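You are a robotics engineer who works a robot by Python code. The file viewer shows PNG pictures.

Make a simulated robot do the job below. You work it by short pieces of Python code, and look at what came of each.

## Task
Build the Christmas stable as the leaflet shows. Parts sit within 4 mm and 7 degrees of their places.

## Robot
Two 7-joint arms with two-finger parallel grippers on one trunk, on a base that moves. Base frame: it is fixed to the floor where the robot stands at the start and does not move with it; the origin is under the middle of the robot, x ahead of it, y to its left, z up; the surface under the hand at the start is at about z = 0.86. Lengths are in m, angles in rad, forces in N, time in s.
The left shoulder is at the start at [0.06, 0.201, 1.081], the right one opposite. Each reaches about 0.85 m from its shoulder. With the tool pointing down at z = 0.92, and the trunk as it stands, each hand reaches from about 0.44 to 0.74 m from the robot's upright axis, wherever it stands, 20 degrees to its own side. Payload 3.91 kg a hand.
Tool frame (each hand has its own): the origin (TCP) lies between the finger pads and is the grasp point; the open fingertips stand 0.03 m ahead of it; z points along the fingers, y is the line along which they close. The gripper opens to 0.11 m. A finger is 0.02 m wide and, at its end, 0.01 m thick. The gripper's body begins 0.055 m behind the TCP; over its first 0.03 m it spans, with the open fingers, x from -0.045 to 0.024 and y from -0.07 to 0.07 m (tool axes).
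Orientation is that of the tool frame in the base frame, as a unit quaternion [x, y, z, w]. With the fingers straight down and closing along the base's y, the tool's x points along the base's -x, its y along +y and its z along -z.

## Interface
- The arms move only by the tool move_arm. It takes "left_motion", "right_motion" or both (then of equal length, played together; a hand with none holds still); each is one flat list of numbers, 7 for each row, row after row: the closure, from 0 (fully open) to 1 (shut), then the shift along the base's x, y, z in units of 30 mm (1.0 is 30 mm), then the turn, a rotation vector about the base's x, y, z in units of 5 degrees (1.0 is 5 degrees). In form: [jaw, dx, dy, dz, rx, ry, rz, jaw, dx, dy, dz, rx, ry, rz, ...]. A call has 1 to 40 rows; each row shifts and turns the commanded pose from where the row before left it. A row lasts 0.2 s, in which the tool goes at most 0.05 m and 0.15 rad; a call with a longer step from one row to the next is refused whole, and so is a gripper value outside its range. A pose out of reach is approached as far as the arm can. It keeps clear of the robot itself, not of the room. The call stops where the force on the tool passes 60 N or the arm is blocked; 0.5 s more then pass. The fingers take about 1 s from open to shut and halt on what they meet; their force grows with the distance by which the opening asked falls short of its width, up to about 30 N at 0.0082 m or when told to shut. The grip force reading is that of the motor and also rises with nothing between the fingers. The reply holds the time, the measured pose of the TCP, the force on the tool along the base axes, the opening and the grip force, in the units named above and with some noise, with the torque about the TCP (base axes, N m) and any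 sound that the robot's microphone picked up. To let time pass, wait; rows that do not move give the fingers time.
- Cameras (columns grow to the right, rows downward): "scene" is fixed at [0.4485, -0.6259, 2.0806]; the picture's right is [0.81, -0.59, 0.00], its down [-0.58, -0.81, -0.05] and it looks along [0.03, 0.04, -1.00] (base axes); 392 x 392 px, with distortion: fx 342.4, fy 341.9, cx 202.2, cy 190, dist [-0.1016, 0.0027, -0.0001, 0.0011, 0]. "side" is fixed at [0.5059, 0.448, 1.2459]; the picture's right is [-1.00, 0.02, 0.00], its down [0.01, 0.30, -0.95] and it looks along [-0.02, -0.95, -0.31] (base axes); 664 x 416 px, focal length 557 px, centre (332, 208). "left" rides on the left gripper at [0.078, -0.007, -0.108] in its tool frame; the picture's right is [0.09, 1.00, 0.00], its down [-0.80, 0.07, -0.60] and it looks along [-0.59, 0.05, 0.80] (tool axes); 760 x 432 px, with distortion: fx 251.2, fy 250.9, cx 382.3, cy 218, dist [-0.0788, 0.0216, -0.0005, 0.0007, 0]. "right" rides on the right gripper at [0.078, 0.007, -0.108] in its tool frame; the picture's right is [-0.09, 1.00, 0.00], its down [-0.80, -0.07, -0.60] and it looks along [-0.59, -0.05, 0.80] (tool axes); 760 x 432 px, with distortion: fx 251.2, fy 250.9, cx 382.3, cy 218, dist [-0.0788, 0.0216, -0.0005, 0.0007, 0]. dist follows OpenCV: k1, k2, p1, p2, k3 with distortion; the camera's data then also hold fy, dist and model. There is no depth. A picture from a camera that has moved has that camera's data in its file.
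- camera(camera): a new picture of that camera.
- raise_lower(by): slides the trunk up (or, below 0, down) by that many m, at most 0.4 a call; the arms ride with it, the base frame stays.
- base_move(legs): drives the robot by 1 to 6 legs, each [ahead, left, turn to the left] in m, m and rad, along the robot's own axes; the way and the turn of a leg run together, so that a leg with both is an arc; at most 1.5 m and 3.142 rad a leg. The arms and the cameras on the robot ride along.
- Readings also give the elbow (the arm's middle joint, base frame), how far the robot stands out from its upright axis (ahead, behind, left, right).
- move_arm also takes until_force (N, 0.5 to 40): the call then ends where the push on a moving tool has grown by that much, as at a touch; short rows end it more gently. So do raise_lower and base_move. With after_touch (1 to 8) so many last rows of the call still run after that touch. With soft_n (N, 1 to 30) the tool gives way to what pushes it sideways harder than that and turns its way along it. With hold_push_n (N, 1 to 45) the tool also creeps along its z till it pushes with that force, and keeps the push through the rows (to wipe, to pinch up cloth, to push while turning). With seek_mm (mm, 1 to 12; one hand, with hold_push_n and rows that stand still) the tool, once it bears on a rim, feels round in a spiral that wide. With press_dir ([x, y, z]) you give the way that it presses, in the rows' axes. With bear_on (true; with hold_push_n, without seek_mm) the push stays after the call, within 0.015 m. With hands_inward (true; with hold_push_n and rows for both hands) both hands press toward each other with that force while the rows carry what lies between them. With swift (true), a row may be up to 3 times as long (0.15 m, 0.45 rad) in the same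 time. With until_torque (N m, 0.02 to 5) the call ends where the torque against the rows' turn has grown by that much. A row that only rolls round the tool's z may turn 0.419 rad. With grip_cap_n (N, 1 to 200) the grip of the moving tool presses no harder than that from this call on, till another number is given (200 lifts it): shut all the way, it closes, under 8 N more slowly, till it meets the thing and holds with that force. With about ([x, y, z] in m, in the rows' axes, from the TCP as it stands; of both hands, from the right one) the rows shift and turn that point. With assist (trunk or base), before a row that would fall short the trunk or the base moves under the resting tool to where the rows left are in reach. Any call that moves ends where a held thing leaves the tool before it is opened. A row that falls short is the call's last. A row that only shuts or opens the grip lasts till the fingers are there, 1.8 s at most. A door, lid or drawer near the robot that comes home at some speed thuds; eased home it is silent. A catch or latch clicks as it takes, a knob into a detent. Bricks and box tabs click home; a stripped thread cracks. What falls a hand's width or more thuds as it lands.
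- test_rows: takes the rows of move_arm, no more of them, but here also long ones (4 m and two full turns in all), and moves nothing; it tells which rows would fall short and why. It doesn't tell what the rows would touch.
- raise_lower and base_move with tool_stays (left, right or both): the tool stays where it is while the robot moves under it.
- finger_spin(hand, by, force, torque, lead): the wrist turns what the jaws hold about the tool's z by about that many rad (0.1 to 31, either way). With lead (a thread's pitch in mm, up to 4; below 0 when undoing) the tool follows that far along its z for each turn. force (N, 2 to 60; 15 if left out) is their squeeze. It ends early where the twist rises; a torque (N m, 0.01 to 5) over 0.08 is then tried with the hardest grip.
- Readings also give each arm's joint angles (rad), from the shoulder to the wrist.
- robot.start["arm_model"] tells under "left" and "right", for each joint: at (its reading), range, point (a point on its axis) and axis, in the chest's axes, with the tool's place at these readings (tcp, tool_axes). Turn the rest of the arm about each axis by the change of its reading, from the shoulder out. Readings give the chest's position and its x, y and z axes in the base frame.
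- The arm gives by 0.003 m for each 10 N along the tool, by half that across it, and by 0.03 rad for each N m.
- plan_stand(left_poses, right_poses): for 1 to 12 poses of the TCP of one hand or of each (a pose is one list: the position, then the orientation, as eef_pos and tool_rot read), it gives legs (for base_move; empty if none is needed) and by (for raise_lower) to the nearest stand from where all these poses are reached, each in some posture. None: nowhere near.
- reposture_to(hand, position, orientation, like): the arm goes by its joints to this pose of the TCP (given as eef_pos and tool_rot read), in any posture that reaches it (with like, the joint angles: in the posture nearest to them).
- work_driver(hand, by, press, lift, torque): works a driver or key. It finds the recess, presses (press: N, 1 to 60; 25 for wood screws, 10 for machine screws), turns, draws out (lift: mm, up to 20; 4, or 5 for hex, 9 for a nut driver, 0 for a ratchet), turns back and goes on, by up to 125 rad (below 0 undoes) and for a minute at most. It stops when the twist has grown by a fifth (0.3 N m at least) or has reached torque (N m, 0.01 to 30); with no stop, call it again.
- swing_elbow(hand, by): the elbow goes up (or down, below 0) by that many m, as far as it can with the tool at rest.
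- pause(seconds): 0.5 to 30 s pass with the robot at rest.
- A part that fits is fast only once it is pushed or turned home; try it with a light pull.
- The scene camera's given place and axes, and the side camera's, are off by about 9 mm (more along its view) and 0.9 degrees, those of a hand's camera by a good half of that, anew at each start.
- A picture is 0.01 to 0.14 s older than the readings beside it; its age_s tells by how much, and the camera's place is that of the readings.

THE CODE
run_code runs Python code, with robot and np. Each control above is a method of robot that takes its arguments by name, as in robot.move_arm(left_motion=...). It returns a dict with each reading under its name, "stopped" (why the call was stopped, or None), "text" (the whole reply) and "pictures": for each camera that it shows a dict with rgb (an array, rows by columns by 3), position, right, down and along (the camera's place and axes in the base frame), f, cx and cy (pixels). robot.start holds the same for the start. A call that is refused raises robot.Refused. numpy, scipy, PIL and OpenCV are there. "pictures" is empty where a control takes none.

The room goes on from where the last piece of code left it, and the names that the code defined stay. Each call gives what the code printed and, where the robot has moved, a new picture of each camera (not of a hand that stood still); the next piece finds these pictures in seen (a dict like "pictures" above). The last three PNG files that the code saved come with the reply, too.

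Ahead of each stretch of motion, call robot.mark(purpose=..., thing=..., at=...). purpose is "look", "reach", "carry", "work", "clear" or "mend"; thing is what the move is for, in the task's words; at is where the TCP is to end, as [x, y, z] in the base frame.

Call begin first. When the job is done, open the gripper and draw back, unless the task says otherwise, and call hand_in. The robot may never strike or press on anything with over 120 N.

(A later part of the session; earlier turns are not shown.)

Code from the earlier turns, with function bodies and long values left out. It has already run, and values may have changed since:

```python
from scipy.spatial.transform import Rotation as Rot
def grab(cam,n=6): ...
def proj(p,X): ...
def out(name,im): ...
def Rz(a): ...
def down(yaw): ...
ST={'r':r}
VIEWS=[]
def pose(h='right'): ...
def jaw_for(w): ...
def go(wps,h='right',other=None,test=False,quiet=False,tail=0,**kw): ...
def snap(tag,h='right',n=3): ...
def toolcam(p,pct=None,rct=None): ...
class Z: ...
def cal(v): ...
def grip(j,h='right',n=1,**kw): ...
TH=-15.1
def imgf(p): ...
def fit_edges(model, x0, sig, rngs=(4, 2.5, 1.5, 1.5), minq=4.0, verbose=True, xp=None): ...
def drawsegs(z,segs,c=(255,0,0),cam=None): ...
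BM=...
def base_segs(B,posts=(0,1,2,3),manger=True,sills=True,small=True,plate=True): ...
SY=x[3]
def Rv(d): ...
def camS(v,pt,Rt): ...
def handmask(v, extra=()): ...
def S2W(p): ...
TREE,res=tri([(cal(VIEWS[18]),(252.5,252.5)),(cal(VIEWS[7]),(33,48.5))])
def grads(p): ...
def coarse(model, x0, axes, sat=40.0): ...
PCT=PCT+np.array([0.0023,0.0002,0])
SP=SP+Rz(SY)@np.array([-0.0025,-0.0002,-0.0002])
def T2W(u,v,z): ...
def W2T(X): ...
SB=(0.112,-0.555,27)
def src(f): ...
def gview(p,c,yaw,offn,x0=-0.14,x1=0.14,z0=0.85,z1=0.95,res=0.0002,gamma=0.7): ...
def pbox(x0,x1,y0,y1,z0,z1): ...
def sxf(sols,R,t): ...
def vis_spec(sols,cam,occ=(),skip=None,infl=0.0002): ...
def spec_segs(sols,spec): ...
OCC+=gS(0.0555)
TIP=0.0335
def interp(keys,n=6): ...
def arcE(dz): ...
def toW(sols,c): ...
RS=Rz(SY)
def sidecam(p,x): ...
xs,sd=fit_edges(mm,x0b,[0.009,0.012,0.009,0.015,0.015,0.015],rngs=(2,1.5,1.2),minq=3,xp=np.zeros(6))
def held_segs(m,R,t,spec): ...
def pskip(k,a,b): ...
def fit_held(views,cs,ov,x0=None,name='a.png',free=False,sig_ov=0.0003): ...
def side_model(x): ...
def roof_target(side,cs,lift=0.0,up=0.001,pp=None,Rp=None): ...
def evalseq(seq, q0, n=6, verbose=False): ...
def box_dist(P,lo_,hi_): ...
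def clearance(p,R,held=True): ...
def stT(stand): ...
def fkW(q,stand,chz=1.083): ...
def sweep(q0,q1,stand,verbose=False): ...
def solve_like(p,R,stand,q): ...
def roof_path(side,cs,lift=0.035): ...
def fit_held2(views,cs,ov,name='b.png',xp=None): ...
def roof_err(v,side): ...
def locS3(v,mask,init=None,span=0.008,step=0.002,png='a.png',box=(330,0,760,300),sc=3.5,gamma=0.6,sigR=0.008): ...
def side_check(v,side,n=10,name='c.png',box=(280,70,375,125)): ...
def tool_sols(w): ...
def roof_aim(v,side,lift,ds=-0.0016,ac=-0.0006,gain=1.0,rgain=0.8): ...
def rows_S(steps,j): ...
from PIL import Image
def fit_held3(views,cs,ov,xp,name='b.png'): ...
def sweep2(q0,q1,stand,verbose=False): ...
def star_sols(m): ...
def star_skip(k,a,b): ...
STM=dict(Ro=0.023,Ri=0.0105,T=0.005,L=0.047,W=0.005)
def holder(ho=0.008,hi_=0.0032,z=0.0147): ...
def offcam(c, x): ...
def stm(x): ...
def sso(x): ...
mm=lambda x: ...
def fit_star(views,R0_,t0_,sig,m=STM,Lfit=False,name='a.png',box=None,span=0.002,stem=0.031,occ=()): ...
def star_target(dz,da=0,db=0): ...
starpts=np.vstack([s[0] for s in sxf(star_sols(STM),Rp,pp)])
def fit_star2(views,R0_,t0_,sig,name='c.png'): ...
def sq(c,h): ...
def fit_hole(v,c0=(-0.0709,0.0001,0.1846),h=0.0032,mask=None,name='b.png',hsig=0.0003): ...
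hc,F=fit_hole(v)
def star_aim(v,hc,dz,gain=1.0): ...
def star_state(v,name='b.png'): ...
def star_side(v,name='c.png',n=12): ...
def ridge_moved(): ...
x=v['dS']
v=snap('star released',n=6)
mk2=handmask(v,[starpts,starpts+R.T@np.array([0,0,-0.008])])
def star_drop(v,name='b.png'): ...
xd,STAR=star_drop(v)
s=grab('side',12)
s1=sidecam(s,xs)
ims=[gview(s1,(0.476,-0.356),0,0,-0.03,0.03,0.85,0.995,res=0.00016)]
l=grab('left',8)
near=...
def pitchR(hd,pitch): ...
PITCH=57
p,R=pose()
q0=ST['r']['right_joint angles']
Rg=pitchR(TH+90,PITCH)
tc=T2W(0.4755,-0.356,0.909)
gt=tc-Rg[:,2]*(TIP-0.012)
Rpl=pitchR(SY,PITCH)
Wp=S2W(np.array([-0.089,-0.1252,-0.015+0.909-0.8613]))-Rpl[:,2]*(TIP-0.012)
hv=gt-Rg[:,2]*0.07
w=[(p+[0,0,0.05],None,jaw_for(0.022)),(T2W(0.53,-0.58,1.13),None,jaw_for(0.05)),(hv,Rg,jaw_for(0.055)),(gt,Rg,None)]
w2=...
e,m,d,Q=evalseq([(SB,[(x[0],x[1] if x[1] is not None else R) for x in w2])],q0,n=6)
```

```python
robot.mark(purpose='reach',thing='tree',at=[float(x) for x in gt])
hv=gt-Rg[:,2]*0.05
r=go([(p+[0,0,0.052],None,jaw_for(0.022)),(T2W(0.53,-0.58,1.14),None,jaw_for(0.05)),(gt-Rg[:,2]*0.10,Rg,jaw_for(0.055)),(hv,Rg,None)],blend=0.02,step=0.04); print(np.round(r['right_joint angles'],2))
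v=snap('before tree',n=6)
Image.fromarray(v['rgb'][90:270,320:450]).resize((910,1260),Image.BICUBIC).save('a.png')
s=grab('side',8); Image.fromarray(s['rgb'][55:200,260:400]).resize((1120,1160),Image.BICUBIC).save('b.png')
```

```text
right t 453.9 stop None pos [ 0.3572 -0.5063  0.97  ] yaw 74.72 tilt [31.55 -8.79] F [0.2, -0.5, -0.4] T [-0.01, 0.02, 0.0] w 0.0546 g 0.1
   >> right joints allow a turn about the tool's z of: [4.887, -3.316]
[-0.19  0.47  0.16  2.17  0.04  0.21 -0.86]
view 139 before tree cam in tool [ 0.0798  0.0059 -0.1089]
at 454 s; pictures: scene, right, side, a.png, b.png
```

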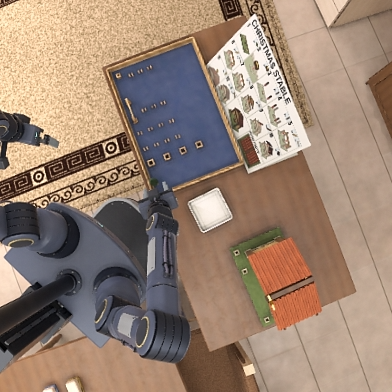

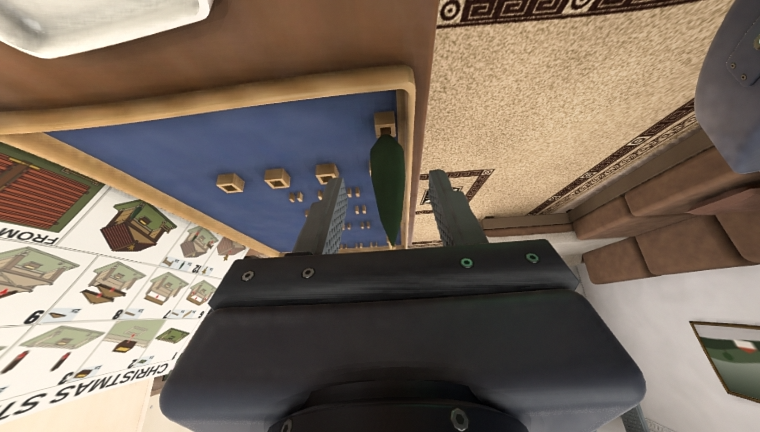

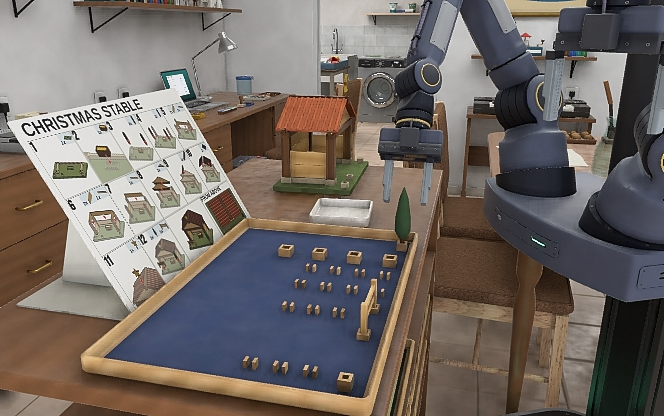

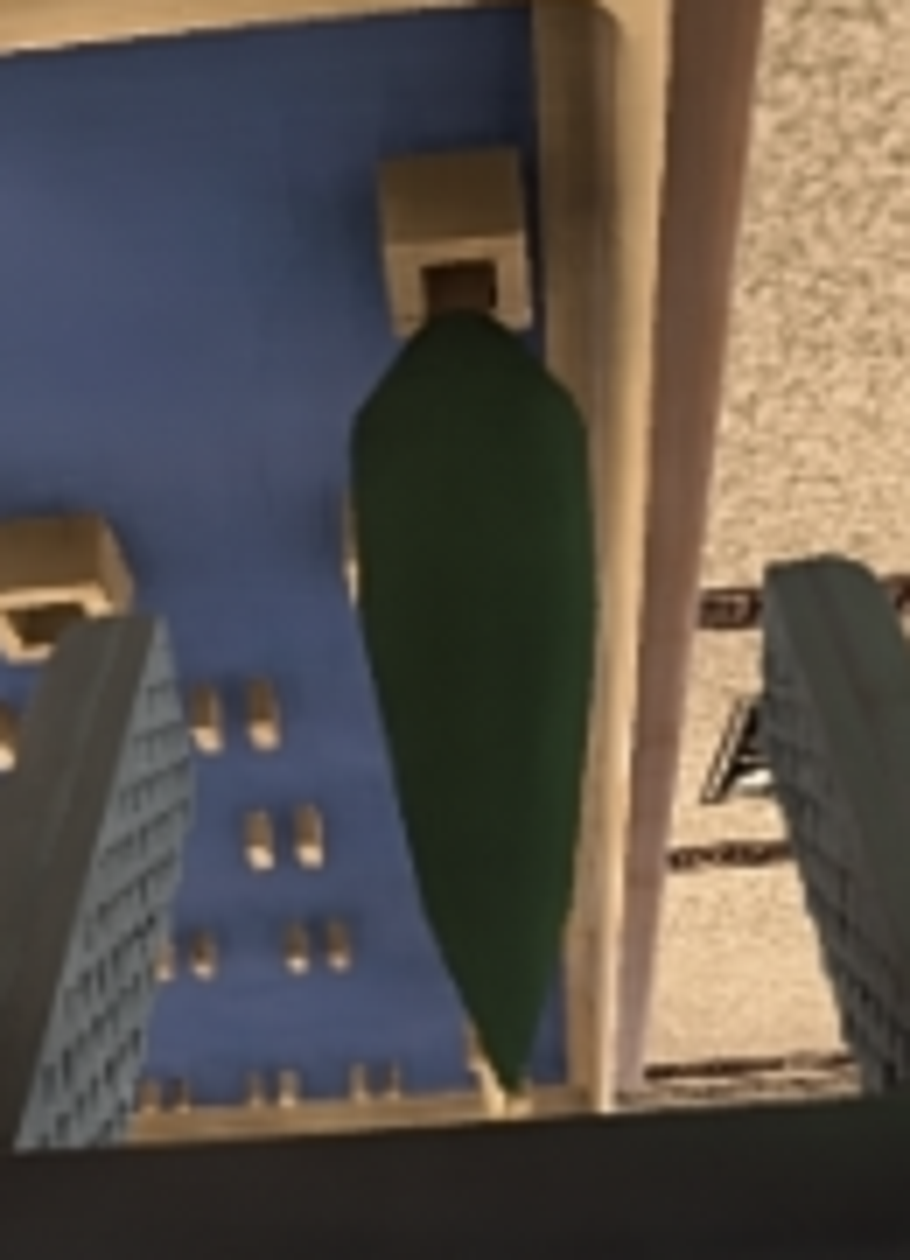

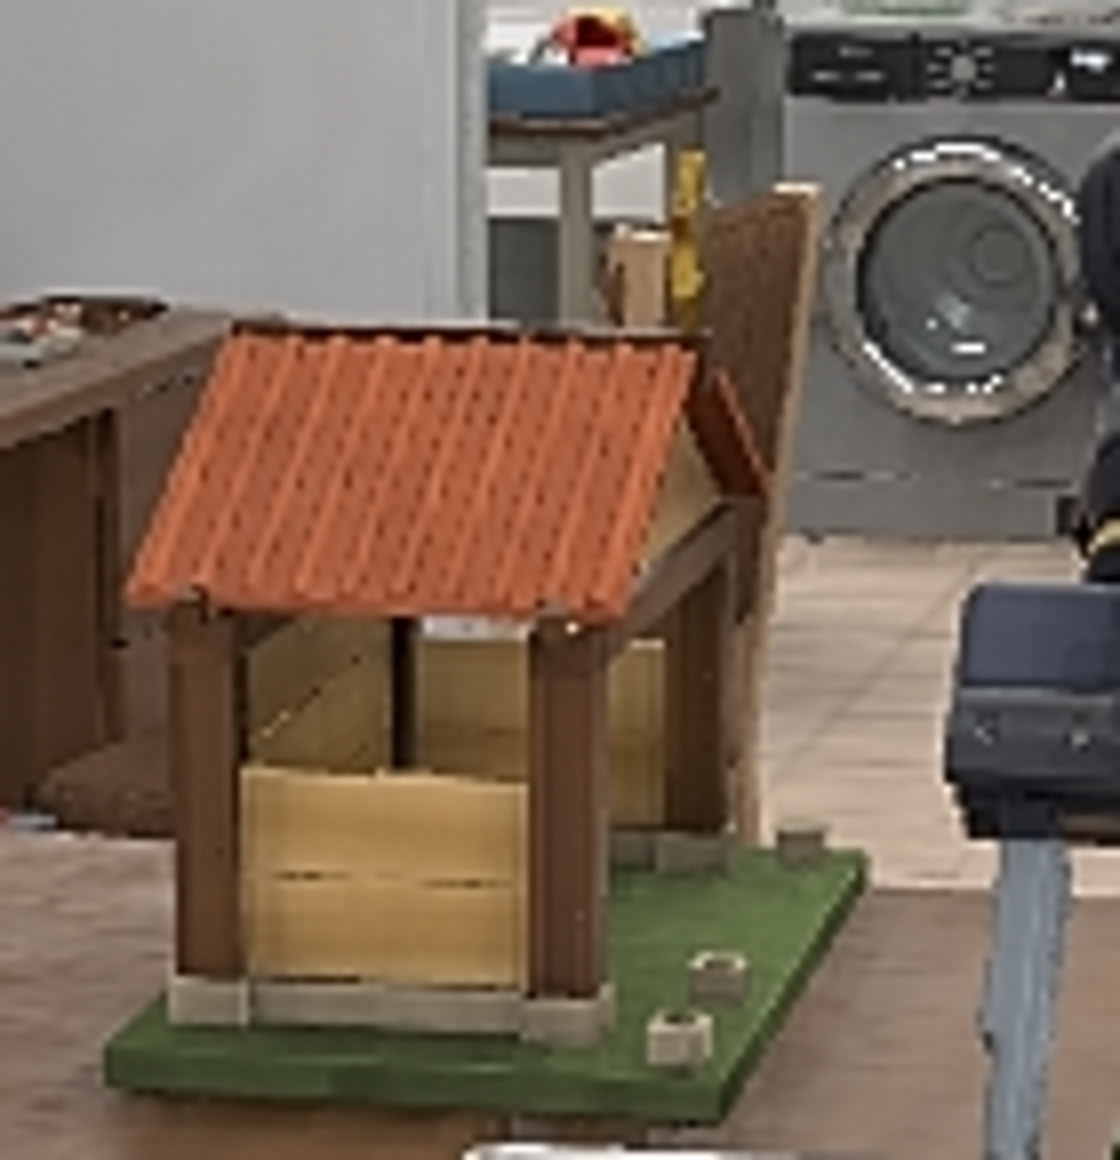

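```python
print(BM); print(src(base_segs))
TP=np.array([(0.0215,0.005),(0.036,0.013),(0.059,0.0133),(0.096,0.008),(0.118,0.0002)])  # height over foot, radius
def lathe_segs(prof,R,t,cam):
    # silhouette lines of each cone section (axis R[:,2] from t)
    S=[]; c=R.T@(cam-t); d=np.hypot(c[0],c[1]); a0=np.arctan2(c[1],c[0])
    for (z0,r0),(z1,r1) in zip(prof[:-1],prof[1:]):
        k=(r1-r0)/(z1-z0); cc=(r0+k*(c[2]-z0))/d
        if abs(cc)>=1: continue
        for s in(-1,1):
            a=a0+s*np.arccos(cc); e=np.array([np.cos(a),np.sin(a),0]); S.append((t+R@(e*r0+[0,0,z0]),t+R@(e*r1+[0,0,z1]),0))
    return S
def fit_tree_tray(views,name='a.png'):
    cs2=[cal(q) for q in views]
    for q in cs2: imgf(q); grads(q)
    f0=T2W(0.4755,-0.356,0.8613); R0_=Rz(TH); n=len(cs2)
    def parts(x):
        t=f0+R0_@np.array([x[0],x[1],0]); Rr=R0_@Rz(np.degrees(x[2])); prof=TP+x[6:16].reshape(5,2)
        H=sxf([pbox(-0.0082-x[3],0.0082+x[3],-0.0082-x[3],0.0082+x[3],0,0.014+x[4])],Rr,t); return t,Rr,prof,H
    t,Rr,prof,H=parts(np.zeros(16)); 
    trees=sxf([pbox(-0.011,0.011,-0.011,0.011,0.028,0.07),pbox(-0.005,0.005,-0.005,0.005,0.02,0.07)],Rr,t)
    sp=[vis_spec(H,q['position'],occ=trees) for q in cs2]; ms=[handmask(q) for q in views]
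    def mm(x):
        t,Rr,prof,H=parts(x); o=[]
        for i,q in enumerate(cs2):
            c=offcam(q,x[16+6*i:22+6*i]); o.append((c,spec_segs(H,sp[i])+lathe_segs(prof,Rr,t,c['position']),ms[i]))
        return o
    x0=np.zeros(16+6*n); x=x0.copy()
    for i in range(n):
        mi=lambda y:[mm(y)[i]]; ax=[np.r_[np.zeros(16+6*i),cs2[i][k],np.zeros(6*n-3-6*i)] for k in('right','down')]
        x=coarse(mi,x,[(a,np.arange(-0.004,0.0041,0.0007)) for a in ax])
    x,sd=fit_edges(mm,x,np.r_[0.004,0.004,0.02,0.0005,0.001,1e-4,np.tile([0.002,0.0006],5),np.tile([0.001]*3+[0.003]*3,n)],rngs=(2,1.5,1.2),minq=3,xp=x0)
    t,Rr,prof,H=parts(x); print('foot',np.round(W2T(t),4),'yaw %.2f'%np.degrees(x[2]),'holder half %.2f h %.2f'%(8.2+x[3]*1000,14+x[4]*1000)); print(np.round(prof*1000,1).tolist()); print(np.round(x[16:].reshape(n,6)*1000,1))
    ims=[]
    for c,sg,_ in mm(x):
        u=proj(c,t+[0,0,0.055]).astype(int); ims.append(drawsegs(Z(c,(u[0]-60,u[1]-75,u[0]+60,u[1]+85),4,gamma=0.7),sg,(0,255,255)).im)
    out(name,np.hstack(ims)); return t,Rr,prof,mm(x)[-1][0],x
ft,Rt_,TP1,cfit,xt=fit_tree_tray([VIEWS[18],VIEWS[23],VIEWS[33],v])
```

```text
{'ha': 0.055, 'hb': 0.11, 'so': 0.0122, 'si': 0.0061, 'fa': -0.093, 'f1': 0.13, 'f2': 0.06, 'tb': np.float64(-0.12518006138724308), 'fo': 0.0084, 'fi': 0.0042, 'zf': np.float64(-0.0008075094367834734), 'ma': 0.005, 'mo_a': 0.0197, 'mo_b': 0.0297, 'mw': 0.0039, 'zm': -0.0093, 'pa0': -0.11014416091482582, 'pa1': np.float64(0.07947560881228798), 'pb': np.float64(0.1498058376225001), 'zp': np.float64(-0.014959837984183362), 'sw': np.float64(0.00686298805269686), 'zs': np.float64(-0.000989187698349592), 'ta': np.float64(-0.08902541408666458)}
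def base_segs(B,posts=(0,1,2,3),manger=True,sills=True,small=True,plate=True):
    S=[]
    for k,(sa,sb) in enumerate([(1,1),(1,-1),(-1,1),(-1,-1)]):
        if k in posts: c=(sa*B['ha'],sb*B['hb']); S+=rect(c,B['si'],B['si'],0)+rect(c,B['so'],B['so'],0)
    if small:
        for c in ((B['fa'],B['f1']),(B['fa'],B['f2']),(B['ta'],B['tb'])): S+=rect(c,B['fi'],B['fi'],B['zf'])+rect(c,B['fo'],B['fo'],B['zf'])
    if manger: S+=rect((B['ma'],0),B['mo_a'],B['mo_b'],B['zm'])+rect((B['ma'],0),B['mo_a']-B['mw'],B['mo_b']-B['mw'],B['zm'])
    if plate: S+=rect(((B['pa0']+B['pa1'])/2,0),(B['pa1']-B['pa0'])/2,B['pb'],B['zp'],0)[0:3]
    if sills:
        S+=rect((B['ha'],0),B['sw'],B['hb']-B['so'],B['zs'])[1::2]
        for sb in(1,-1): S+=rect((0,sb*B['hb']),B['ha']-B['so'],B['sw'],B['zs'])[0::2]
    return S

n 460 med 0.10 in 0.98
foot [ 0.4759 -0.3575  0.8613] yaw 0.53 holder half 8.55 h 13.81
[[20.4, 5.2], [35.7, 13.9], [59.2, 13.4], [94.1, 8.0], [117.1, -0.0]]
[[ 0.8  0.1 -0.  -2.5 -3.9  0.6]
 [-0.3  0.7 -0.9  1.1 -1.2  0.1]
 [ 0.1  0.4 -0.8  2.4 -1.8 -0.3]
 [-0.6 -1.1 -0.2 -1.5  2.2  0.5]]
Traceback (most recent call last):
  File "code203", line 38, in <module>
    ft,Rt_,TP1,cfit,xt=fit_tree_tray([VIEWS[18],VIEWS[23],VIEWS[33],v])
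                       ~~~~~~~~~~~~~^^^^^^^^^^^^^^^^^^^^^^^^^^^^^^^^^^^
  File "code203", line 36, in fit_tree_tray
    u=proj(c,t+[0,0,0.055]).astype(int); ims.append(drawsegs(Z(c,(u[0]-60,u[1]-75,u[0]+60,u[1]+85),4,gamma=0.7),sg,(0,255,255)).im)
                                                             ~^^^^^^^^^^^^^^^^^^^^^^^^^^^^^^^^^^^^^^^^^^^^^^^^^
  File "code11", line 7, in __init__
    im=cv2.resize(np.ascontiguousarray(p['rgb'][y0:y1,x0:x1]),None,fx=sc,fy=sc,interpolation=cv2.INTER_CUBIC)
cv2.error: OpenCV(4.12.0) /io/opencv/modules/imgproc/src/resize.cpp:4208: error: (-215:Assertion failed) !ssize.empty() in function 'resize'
at 454 s; pictures: none, as the robot has not moved
```

```python
_Z=Z
def Zc(c,box,sc,**k):
    w,h=box[2]-box[0],box[3]-box[1]; x0=int(np.clip(box[0],0,c['rgb'].shape[1]-w)); y0=int(np.clip(box[1],0,c['rgb'].shape[0]-h)); return _Z(c,(x0,y0,x0+w,y0+h),sc,**k)
Z=Zc
ft,Rt_,TP1,cfit,xt=fit_tree_tray([VIEWS[18],VIEWS[23],VIEWS[33],v])
c=cal(v); Rtool=Rv(xt[-3:])@c['R']; ptool=cfit['position']-Rtool@PCT
Rq=Rtool.T@Rt_; tq=Rtool.T@(ft-ptool); print('foot in tool',tq,'grip pt',tq+Rq[:,2]*0.047)
print(np.degrees(Rot.from_matrix(Rq@(Rg.T@Rz(TH)).T).as_rotvec()))
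```

```text
n 460 med 0.10 in 0.98
foot [ 0.4759 -0.3575  0.8613] yaw 0.53 holder half 8.55 h 13.81
[[20.4, 5.2], [35.7, 13.9], [59.2, 13.4], [94.1, 8.0], [117.1, -0.0]]
[[ 0.8  0.1 -0.  -2.5 -3.9  0.6]
 [-0.3  0.7 -0.9  1.1 -1.2  0.1]
 [ 0.1  0.4 -0.8  2.4 -1.8 -0.3]
 [-0.6 -1.1 -0.2 -1.5  2.2  0.5]]
foot in tool [0.0245 0.0011 0.113 ] grip pt [-0.0009  0.0011  0.0735]
[-0.4395 -0.2363 -0.6169]
at 454 s; pictures: a.png
```

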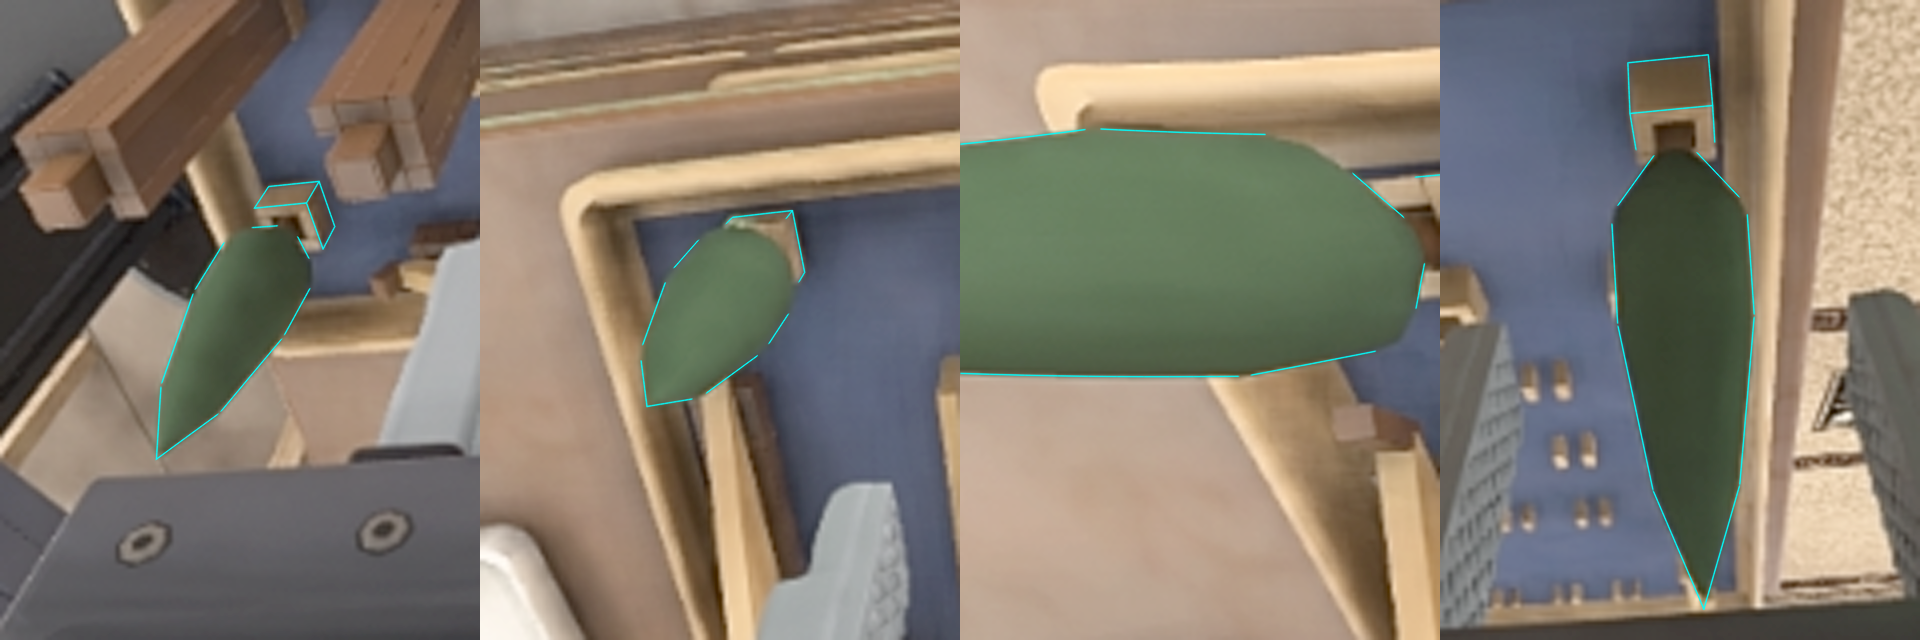

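```python
p,R=pose(); gp=tq+Rq[:,2]*0.045; d=gp-np.array([0,0,0.0215])
r=go([(p+R@(d*[1,1,0.5]),None,jaw_for(0.048)),(p+R@d,None,jaw_for(0.038))],step=0.015,blend=0.005,tail=1)
v=snap('at tree',n=6)
def fit_tree_tool(views,R0_,t0_,sig,hold=False,stem=None,name='a.png',span=0.002):
    for q in views: imgf(q); grads(q)
    m=np.full(views[0]['rgb'].shape[:2],255,np.uint8); m[238:]=0
    if views[0]['w']<0.033: m[170:]=0
    def P(x): return R0_@Rv(x[3:6]),t0_+R0_@x[:3]
    def sols(x):
        R,t=P(x)
        if hold: return sxf([pbox(-0.0085,0.0085,-0.0085,0.0085,0,0.0139)],R,t)
        return sxf([pbox(-stem/2-x[6]/2,stem/2+x[6]/2,-stem/2-x[6]/2,stem/2+x[6]/2,0,0.021)],R,t) if stem else []
    occ=sxf([pbox(-0.0125,0.0125,-0.0125,0.0125,0.033,0.07),pbox(-0.0052,0.0052,-0.0052,0.0052,0.0204,0.07)],R0_,t0_)
    sp=vis_spec(sols(np.zeros(7)),PCT,occ=occ)
    mm=lambda x:[(toolcam(q),spec_segs(sols(x),sp)+lathe_segs(TP1,*P(x),PCT),m) for q in views]
    x=np.zeros(7)
    if span: g=np.arange(-span,span+1e-6,0.0005); x=coarse(mm,x,[(0,g),(1,g),(2,g)])
    x,sd=fit_edges(mm,x,sig,rngs=(2,1.5,1.2),minq=3,xp=np.zeros(7)); R,t=P(x)
    print('corr',np.round(x[:3]*1000,2),np.round(np.degrees(x[3:6]),2),'dW %.2f'%(x[6]*1000),'sd',np.round(sd[:3]*1000,2),np.round(np.degrees(sd[3:6]),2)); print(' foot',np.round(t*1000,2),'grip pt',np.round((t+R[:,2]*0.045)*1000,2))
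    out(name,np.hstack([drawsegs(Z(c_,(345,115,430,255),8,gamma=0.6),sg,(0,255,255)).im for c_,sg,_ in mm(x)][-2:])); return R,t,x
Rq2,tq2,x=fit_tree_tool([v],Rq,tq-d,[0.0015]*3+[0.004,0.004,0.01,1e-4],hold=True)
```

```text
right t 455.9 stop None pos [ 0.3627 -0.4784  0.924 ] yaw 74.72 tilt [31.69 -8.56] F [0.4, 0.0, -0.5] T [-0.03, -0.03, 0.0] w 0.0428 g 0.1
   >> right joints allow a turn about the tool's z of: [5.061, -3.491]
view 140 at tree cam in tool [ 0.0777  0.0066 -0.1098]
n 125 med 0.18 in 0.94
corr [0.08 1.48 0.01] [-0.08 -0.12 -0.26] dW 0.00 sd [0.09 0.35 0.27] [0.21 0.1  0.46]
 foot [23.1  -0.03 60.14] grip pt [-1.3   0.03 22.33]
at 456 s; pictures: scene, right, side, a.png
```

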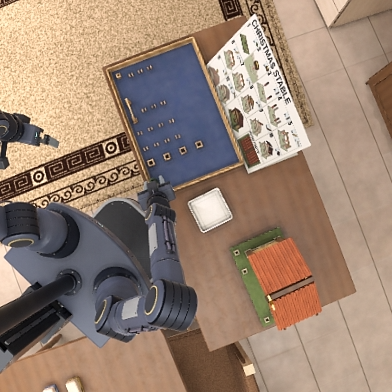

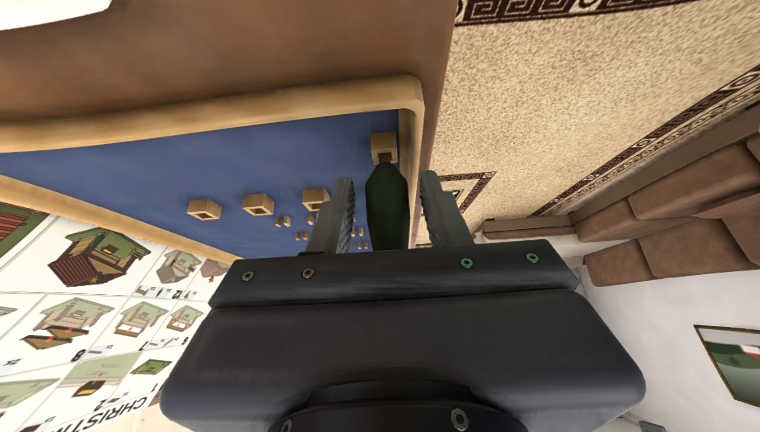

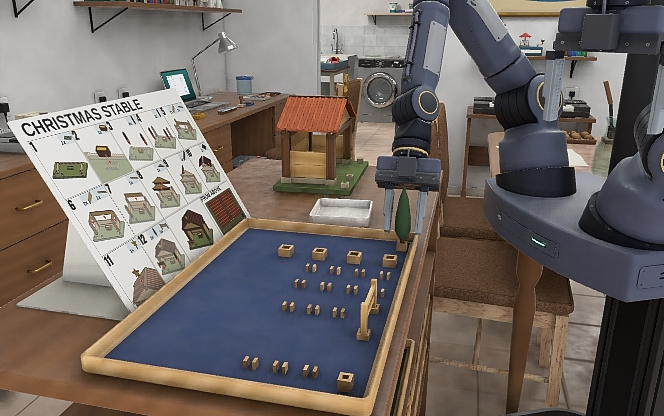

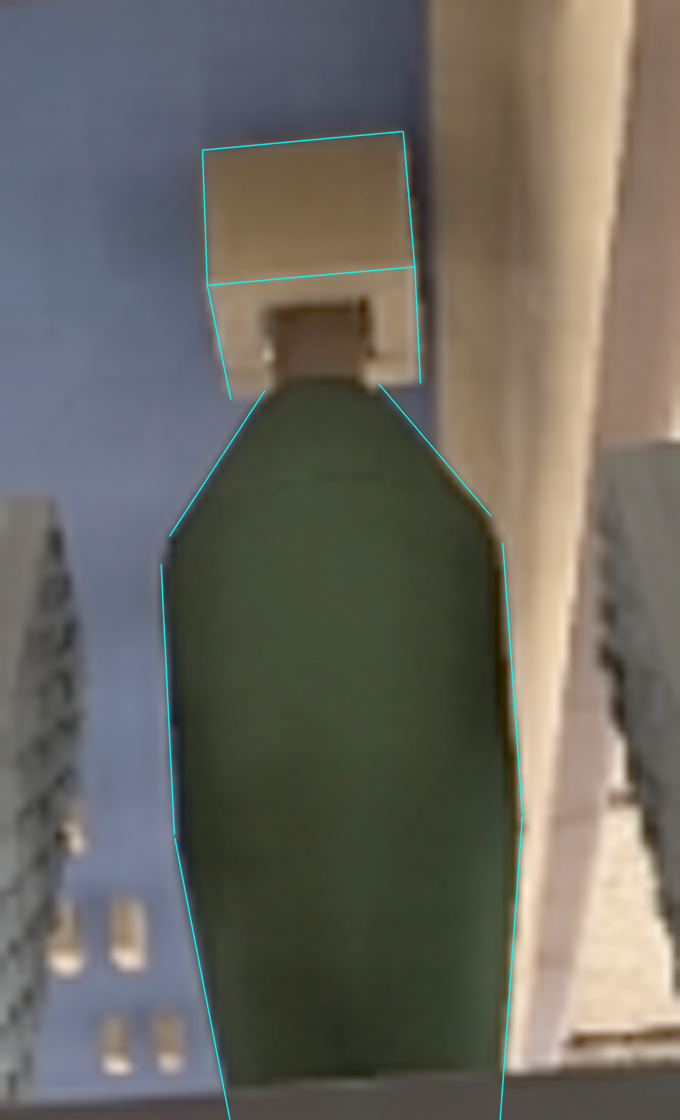

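```python
r=grip(1.0)
assert 0.02<r['right_gripper_width']<0.03
vg=snap('tree gripped',n=6)
Rq3,tq3,x=fit_tree_tool([vg],Rq2,tq2,[0.001]*3+[0.004,0.004,0.01,1e-4],hold=True,name='b.png',span=0)
p,R=pose()
robot.mark(purpose='carry',thing='tree',at=[float(x) for x in Wp])
r=go([(p+[0,0,0.04],None,None)],step=0.012,until_force=6)
v=snap('tree lifted',n=8)
Rp,pp,x=fit_tree_tool([v],Rq3,tq3,[0.0006]*3+[0.008,0.004,0.05,0.0005],stem=0.007,span=0)
Image.fromarray((255*(v['rgb'][130:185,362:408]/255.)**0.6).astype(np.uint8)).resize((920,1100),Image.BICUBIC).save('c.png')
```

```text
right t 456.4 stop None pos [ 0.3624 -0.4779  0.9242] yaw 74.64 tilt [31.66 -8.58] F [-0.07, 0.25, 0.06] T [-0.01, 0.0, 0.0] w 0.0263 g 29.9
   >> right joints allow a turn about the tool's z of: [5.061, -3.491]
view 141 tree gripped cam in tool [ 0.0792  0.0059 -0.1099]
n 60 med 0.27 in 1.00
corr [ 0.48 -0.77 -0.06] [ 0.13  0.   -0.01] dW 0.00 sd [0.1  0.63 0.51] [0.22 0.21 0.48]
 foot [23.77 -0.52 59.77] grip pt [-0.55 -0.46 21.91]
right t 458.6 stop None pos [ 0.3626 -0.4775  0.9654] yaw 74.64 tilt [31.66 -8.58] F [-0.5, 0.3, -0.9] T [-0.01, 0.01, -0.02] w 0.0263 g 29.9
   >> right joints allow a turn about the tool's z of: [4.887, -3.316]
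view 142 tree lifted cam in tool [ 0.0789  0.0053 -0.1094]
n 39 med 0.16 in 0.97
corr [-0.31  0.53  0.58] [ 0.01 -0.08 -0.3 ] dW -0.56 sd [0.09 0.48 0.39] [0.44 0.21 1.37]
 foot [23.02 -0.2  59.56] grip pt [-1.29 -0.08 21.7 ]
at 459 s; pictures: scene, right, side, b.png, a.png, c.png
```

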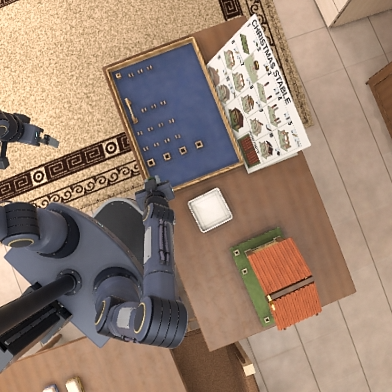

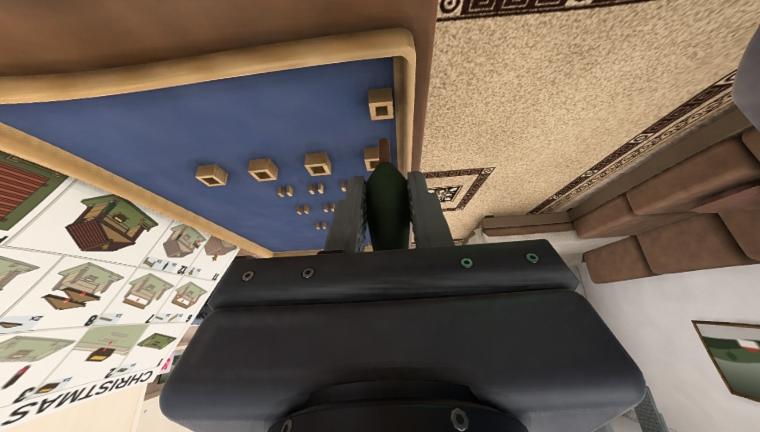

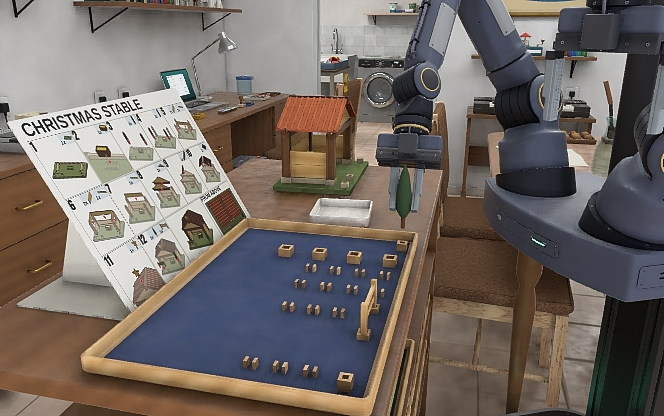

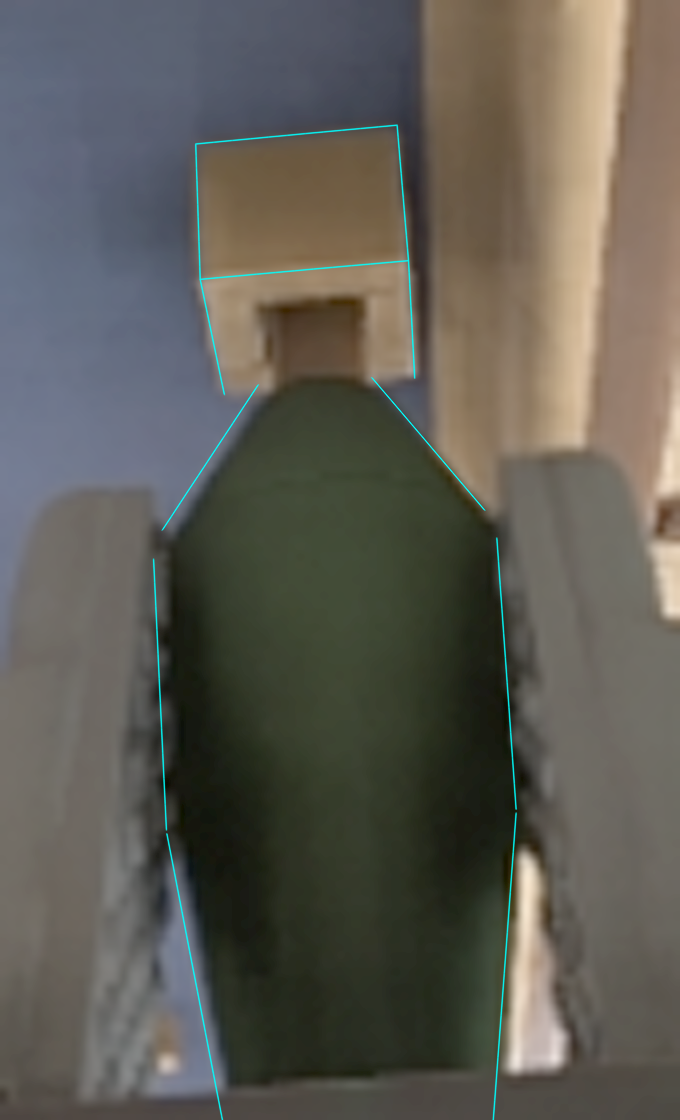

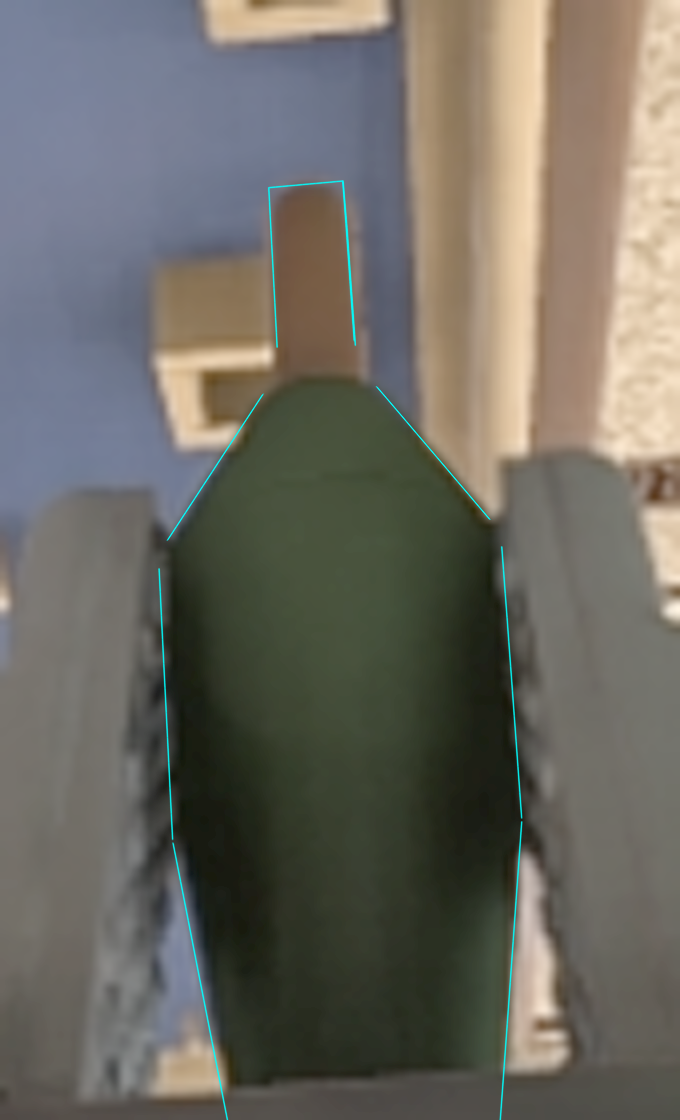

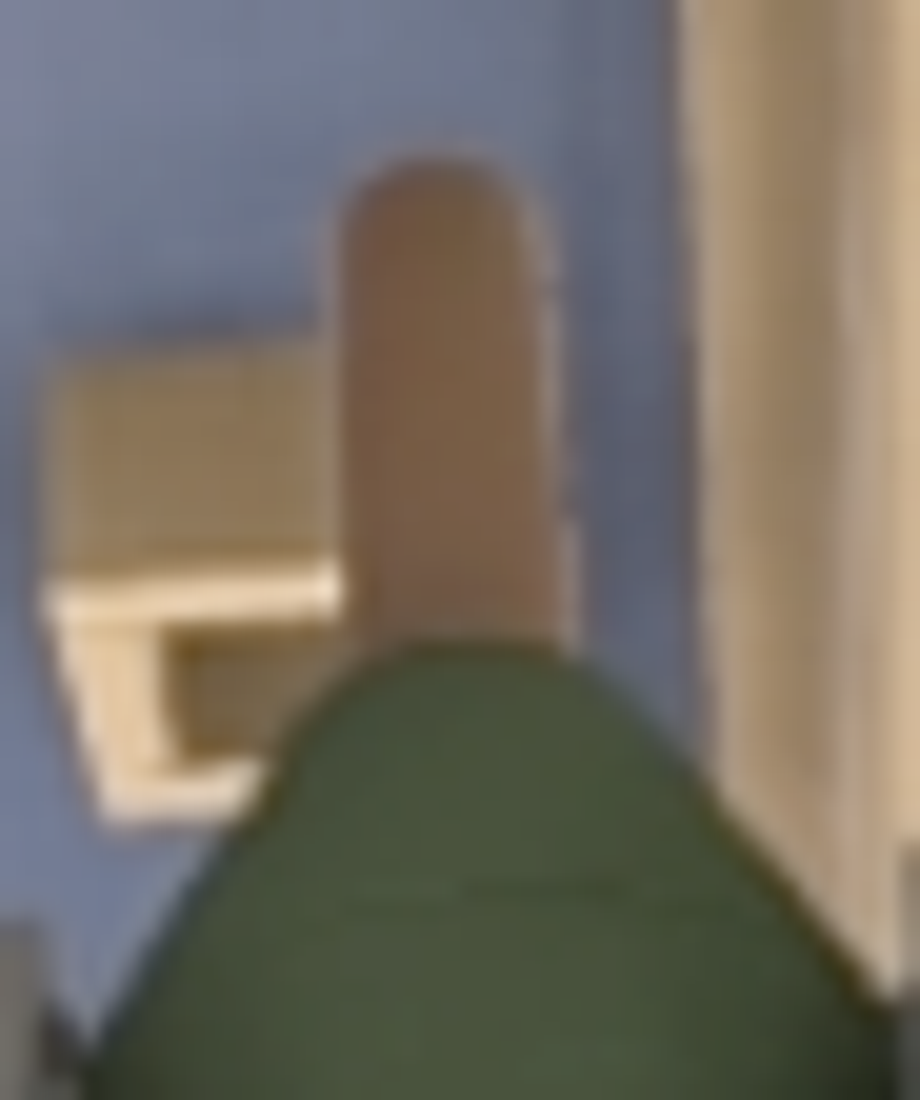

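```python
tsock=np.array([BM['ta'],BM['tb'],BM['zf']])
Rpl=pitchR(SY,PITCH)
Wh=S2W(tsock+[-0.004,0,0.014])-Rpl@pp
p,R=pose()
w=[(T2W(0.49,-0.42,0.985),pitchR(TH+84,PITCH),None),(T2W(0.55,-0.68,0.995),pitchR(TH+40,PITCH),None),(Wh-RS[:,0]*0.04+[0,0,0.012],Rpl,None),(Wh,Rpl,None)]
t=go(w,test=True,blend=0.04)
# room between the hand or tree and the stable
def box_pts(p,R,held):
    P=[[x,y,z] for x in(-0.045,0.024) for y in(-0.07,-0.035,0,0.035,0.07) for z in(-0.055,-0.11)]+[[sx*0.0113,sy*(JW/2+0.011),TIP] for sx in(-1,1) for sy in(-1,1)]+list(held)
    return (np.array(P)@R.T+p-SP)@RS
JW=0.027; held=[pp+Rp[:,2]*h for h in (0,0.04,0.08,0.117)]
mx=[box_pts(pi,Ri,held) for pi,Ri in interp([(p,R)]+[(x[0],x[1]) for x in w],6)]
print([round(float(m[np.abs(m[:,1])<0.16,0].max()),3) if (np.abs(m[:,1])<0.16).any() else None for m in mx])
assert 'every row' in t['text']
r=go(w,blend=0.04,step=0.04); print(np.round(r['right_joint angles'],2))
v=snap('tree high',n=8)
```

```text
18 rows: every row is in reach
[None, None, None, None, None, None, None, None, None, None, -0.186, -0.148, -0.145, -0.143, -0.141, -0.136, -0.13, -0.124, -0.118, -0.112, -0.105, -0.098, -0.092, -0.085, -0.078]
right t 463.3 stop None pos [ 0.3807 -1.0749  0.9609] yaw -12.63 tilt [ -7.43 -32.25] F [-0.1, 0.0, -0.6] T [0.04, -0.02, -0.03] w 0.0263 g 30.2
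   >> right joints allow a turn about the tool's z of: [4.887, -1.396]
[ 0.54  0.25 -0.68  1.94  1.09  0.46 -1.68]
view 143 tree high cam in tool [ 0.0783  0.0068 -0.1074]
at 463 s; pictures: scene, right, side
```

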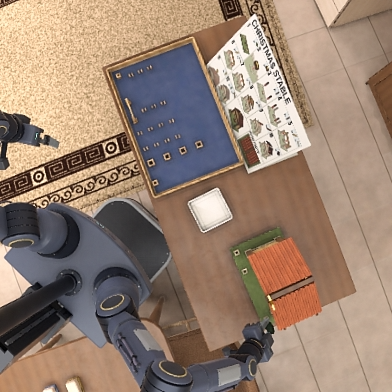

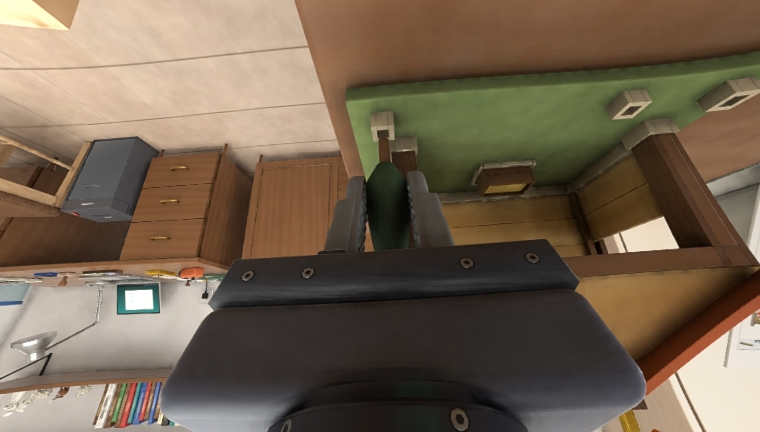

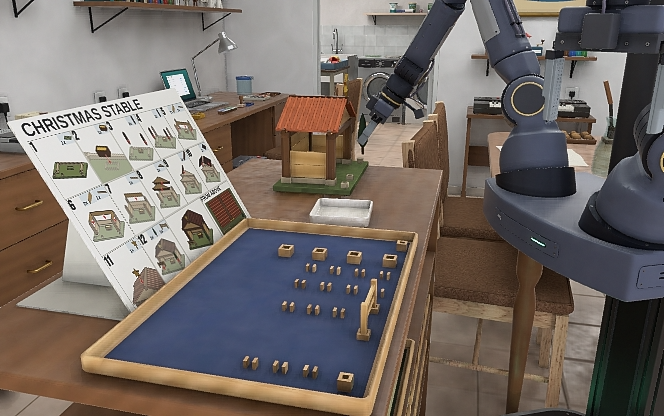

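```python
treepts=np.array([pp+Rp@np.array([sx*r_,sy*r_,h]) for h,r_ in((0,0.004),(0.02,0.006),(0.035,0.0145),(0.06,0.0145)) for sx in(-1,1) for sy in(-1,1)])
mk=handmask(v,[treepts[:8],treepts[4:]])
locS3(v,mk,span=0.006,box=(330,30,760,300),sc=3.5)
def ring(c,r,R,a0,a1,n=6):
    P=[c+R@np.array([r*np.cos(a),r*np.sin(a),0]) for a in np.linspace(a0,a1,n+1)]; return [(P[i],P[i+1],0) for i in range(n)]
def tree_segs(R,t,cam,rs=0.0034,body=True):
    c=R.T@(cam-t); a0=np.arctan2(c[1],c[0])
    S=lathe_segs(np.array([(0.001,rs),(0.018,rs)]),R,t,cam)+ring(t,rs,R,a0-1.2,a0+1.2,3)
    if body: S+=lathe_segs(TP1[:2],R,t,cam)+ring(t+R[:,2]*TP1[0,0],TP1[0,1],R,a0-0.9,a0+0.9,3)
    return S
def fit_tree2(views,R0_,t0_,sig,name='b.png'):
    for q in views: imgf(q); grads(q)
    P=lambda x:(R0_@Rv([x[3],x[4],0]),t0_+R0_@x[:3])
    mm=lambda x:[(toolcam(q),tree_segs(*P(x),PCT,0.0034+x[5]),None) for q in views]
    x,sd=fit_edges(mm,np.zeros(6),sig,rngs=(1.5,1.2,1.0),minq=2.5); R,t=P(x)
    print('corr',np.round(x*1000,2),'sd',np.round(sd*1000,2),'foot',np.round(t*1000,2))
    out(name,np.hstack([drawsegs(Z(c_,(365,108,405,185),13,gamma=0.6),sg,(0,255,255)).im for c_,sg,_ in mm(x)])); return R,t
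Rp,pp=fit_tree2([VIEWS[142],v],Rq2,np.array([23.2,-0.05,59.9])/1000,[0.0005,0.0004,0.0004,0.004,0.004,0.0003])
def tree_state(v):
    pt,Rt=v['S']; F=pt+Rt@pp; ax=(Rt@Rp)[:,2]; print('foot - socket',np.round((F-tsock)*1000,2),'lean a,b',np.round(np.degrees(ax[:2]),2)); return F
F=tree_state(v)
```

```text
coarse [-0.  4. -0.  0.  0.  0.]
n 889 med 0.37 in 0.80
tool in S [-109.63 -124.78   75.5 ] corr [-2.6  0.3  0.6] [ 0.34  0.86 -0.1 ] sd [0.07 0.09 0.11]
n 103 med 0.20 in 0.96
corr [ 0.14  0.08  0.14  0.28 -3.46  0.17] sd [0.07 0.33 0.24 3.71 2.73 0.07] foot [23.06 -0.19 59.83]
foot - socket [-8.18  0.44 13.4 ] lean a,b [0.58 0.06]
at 463 s; pictures: a.png, b.png
```

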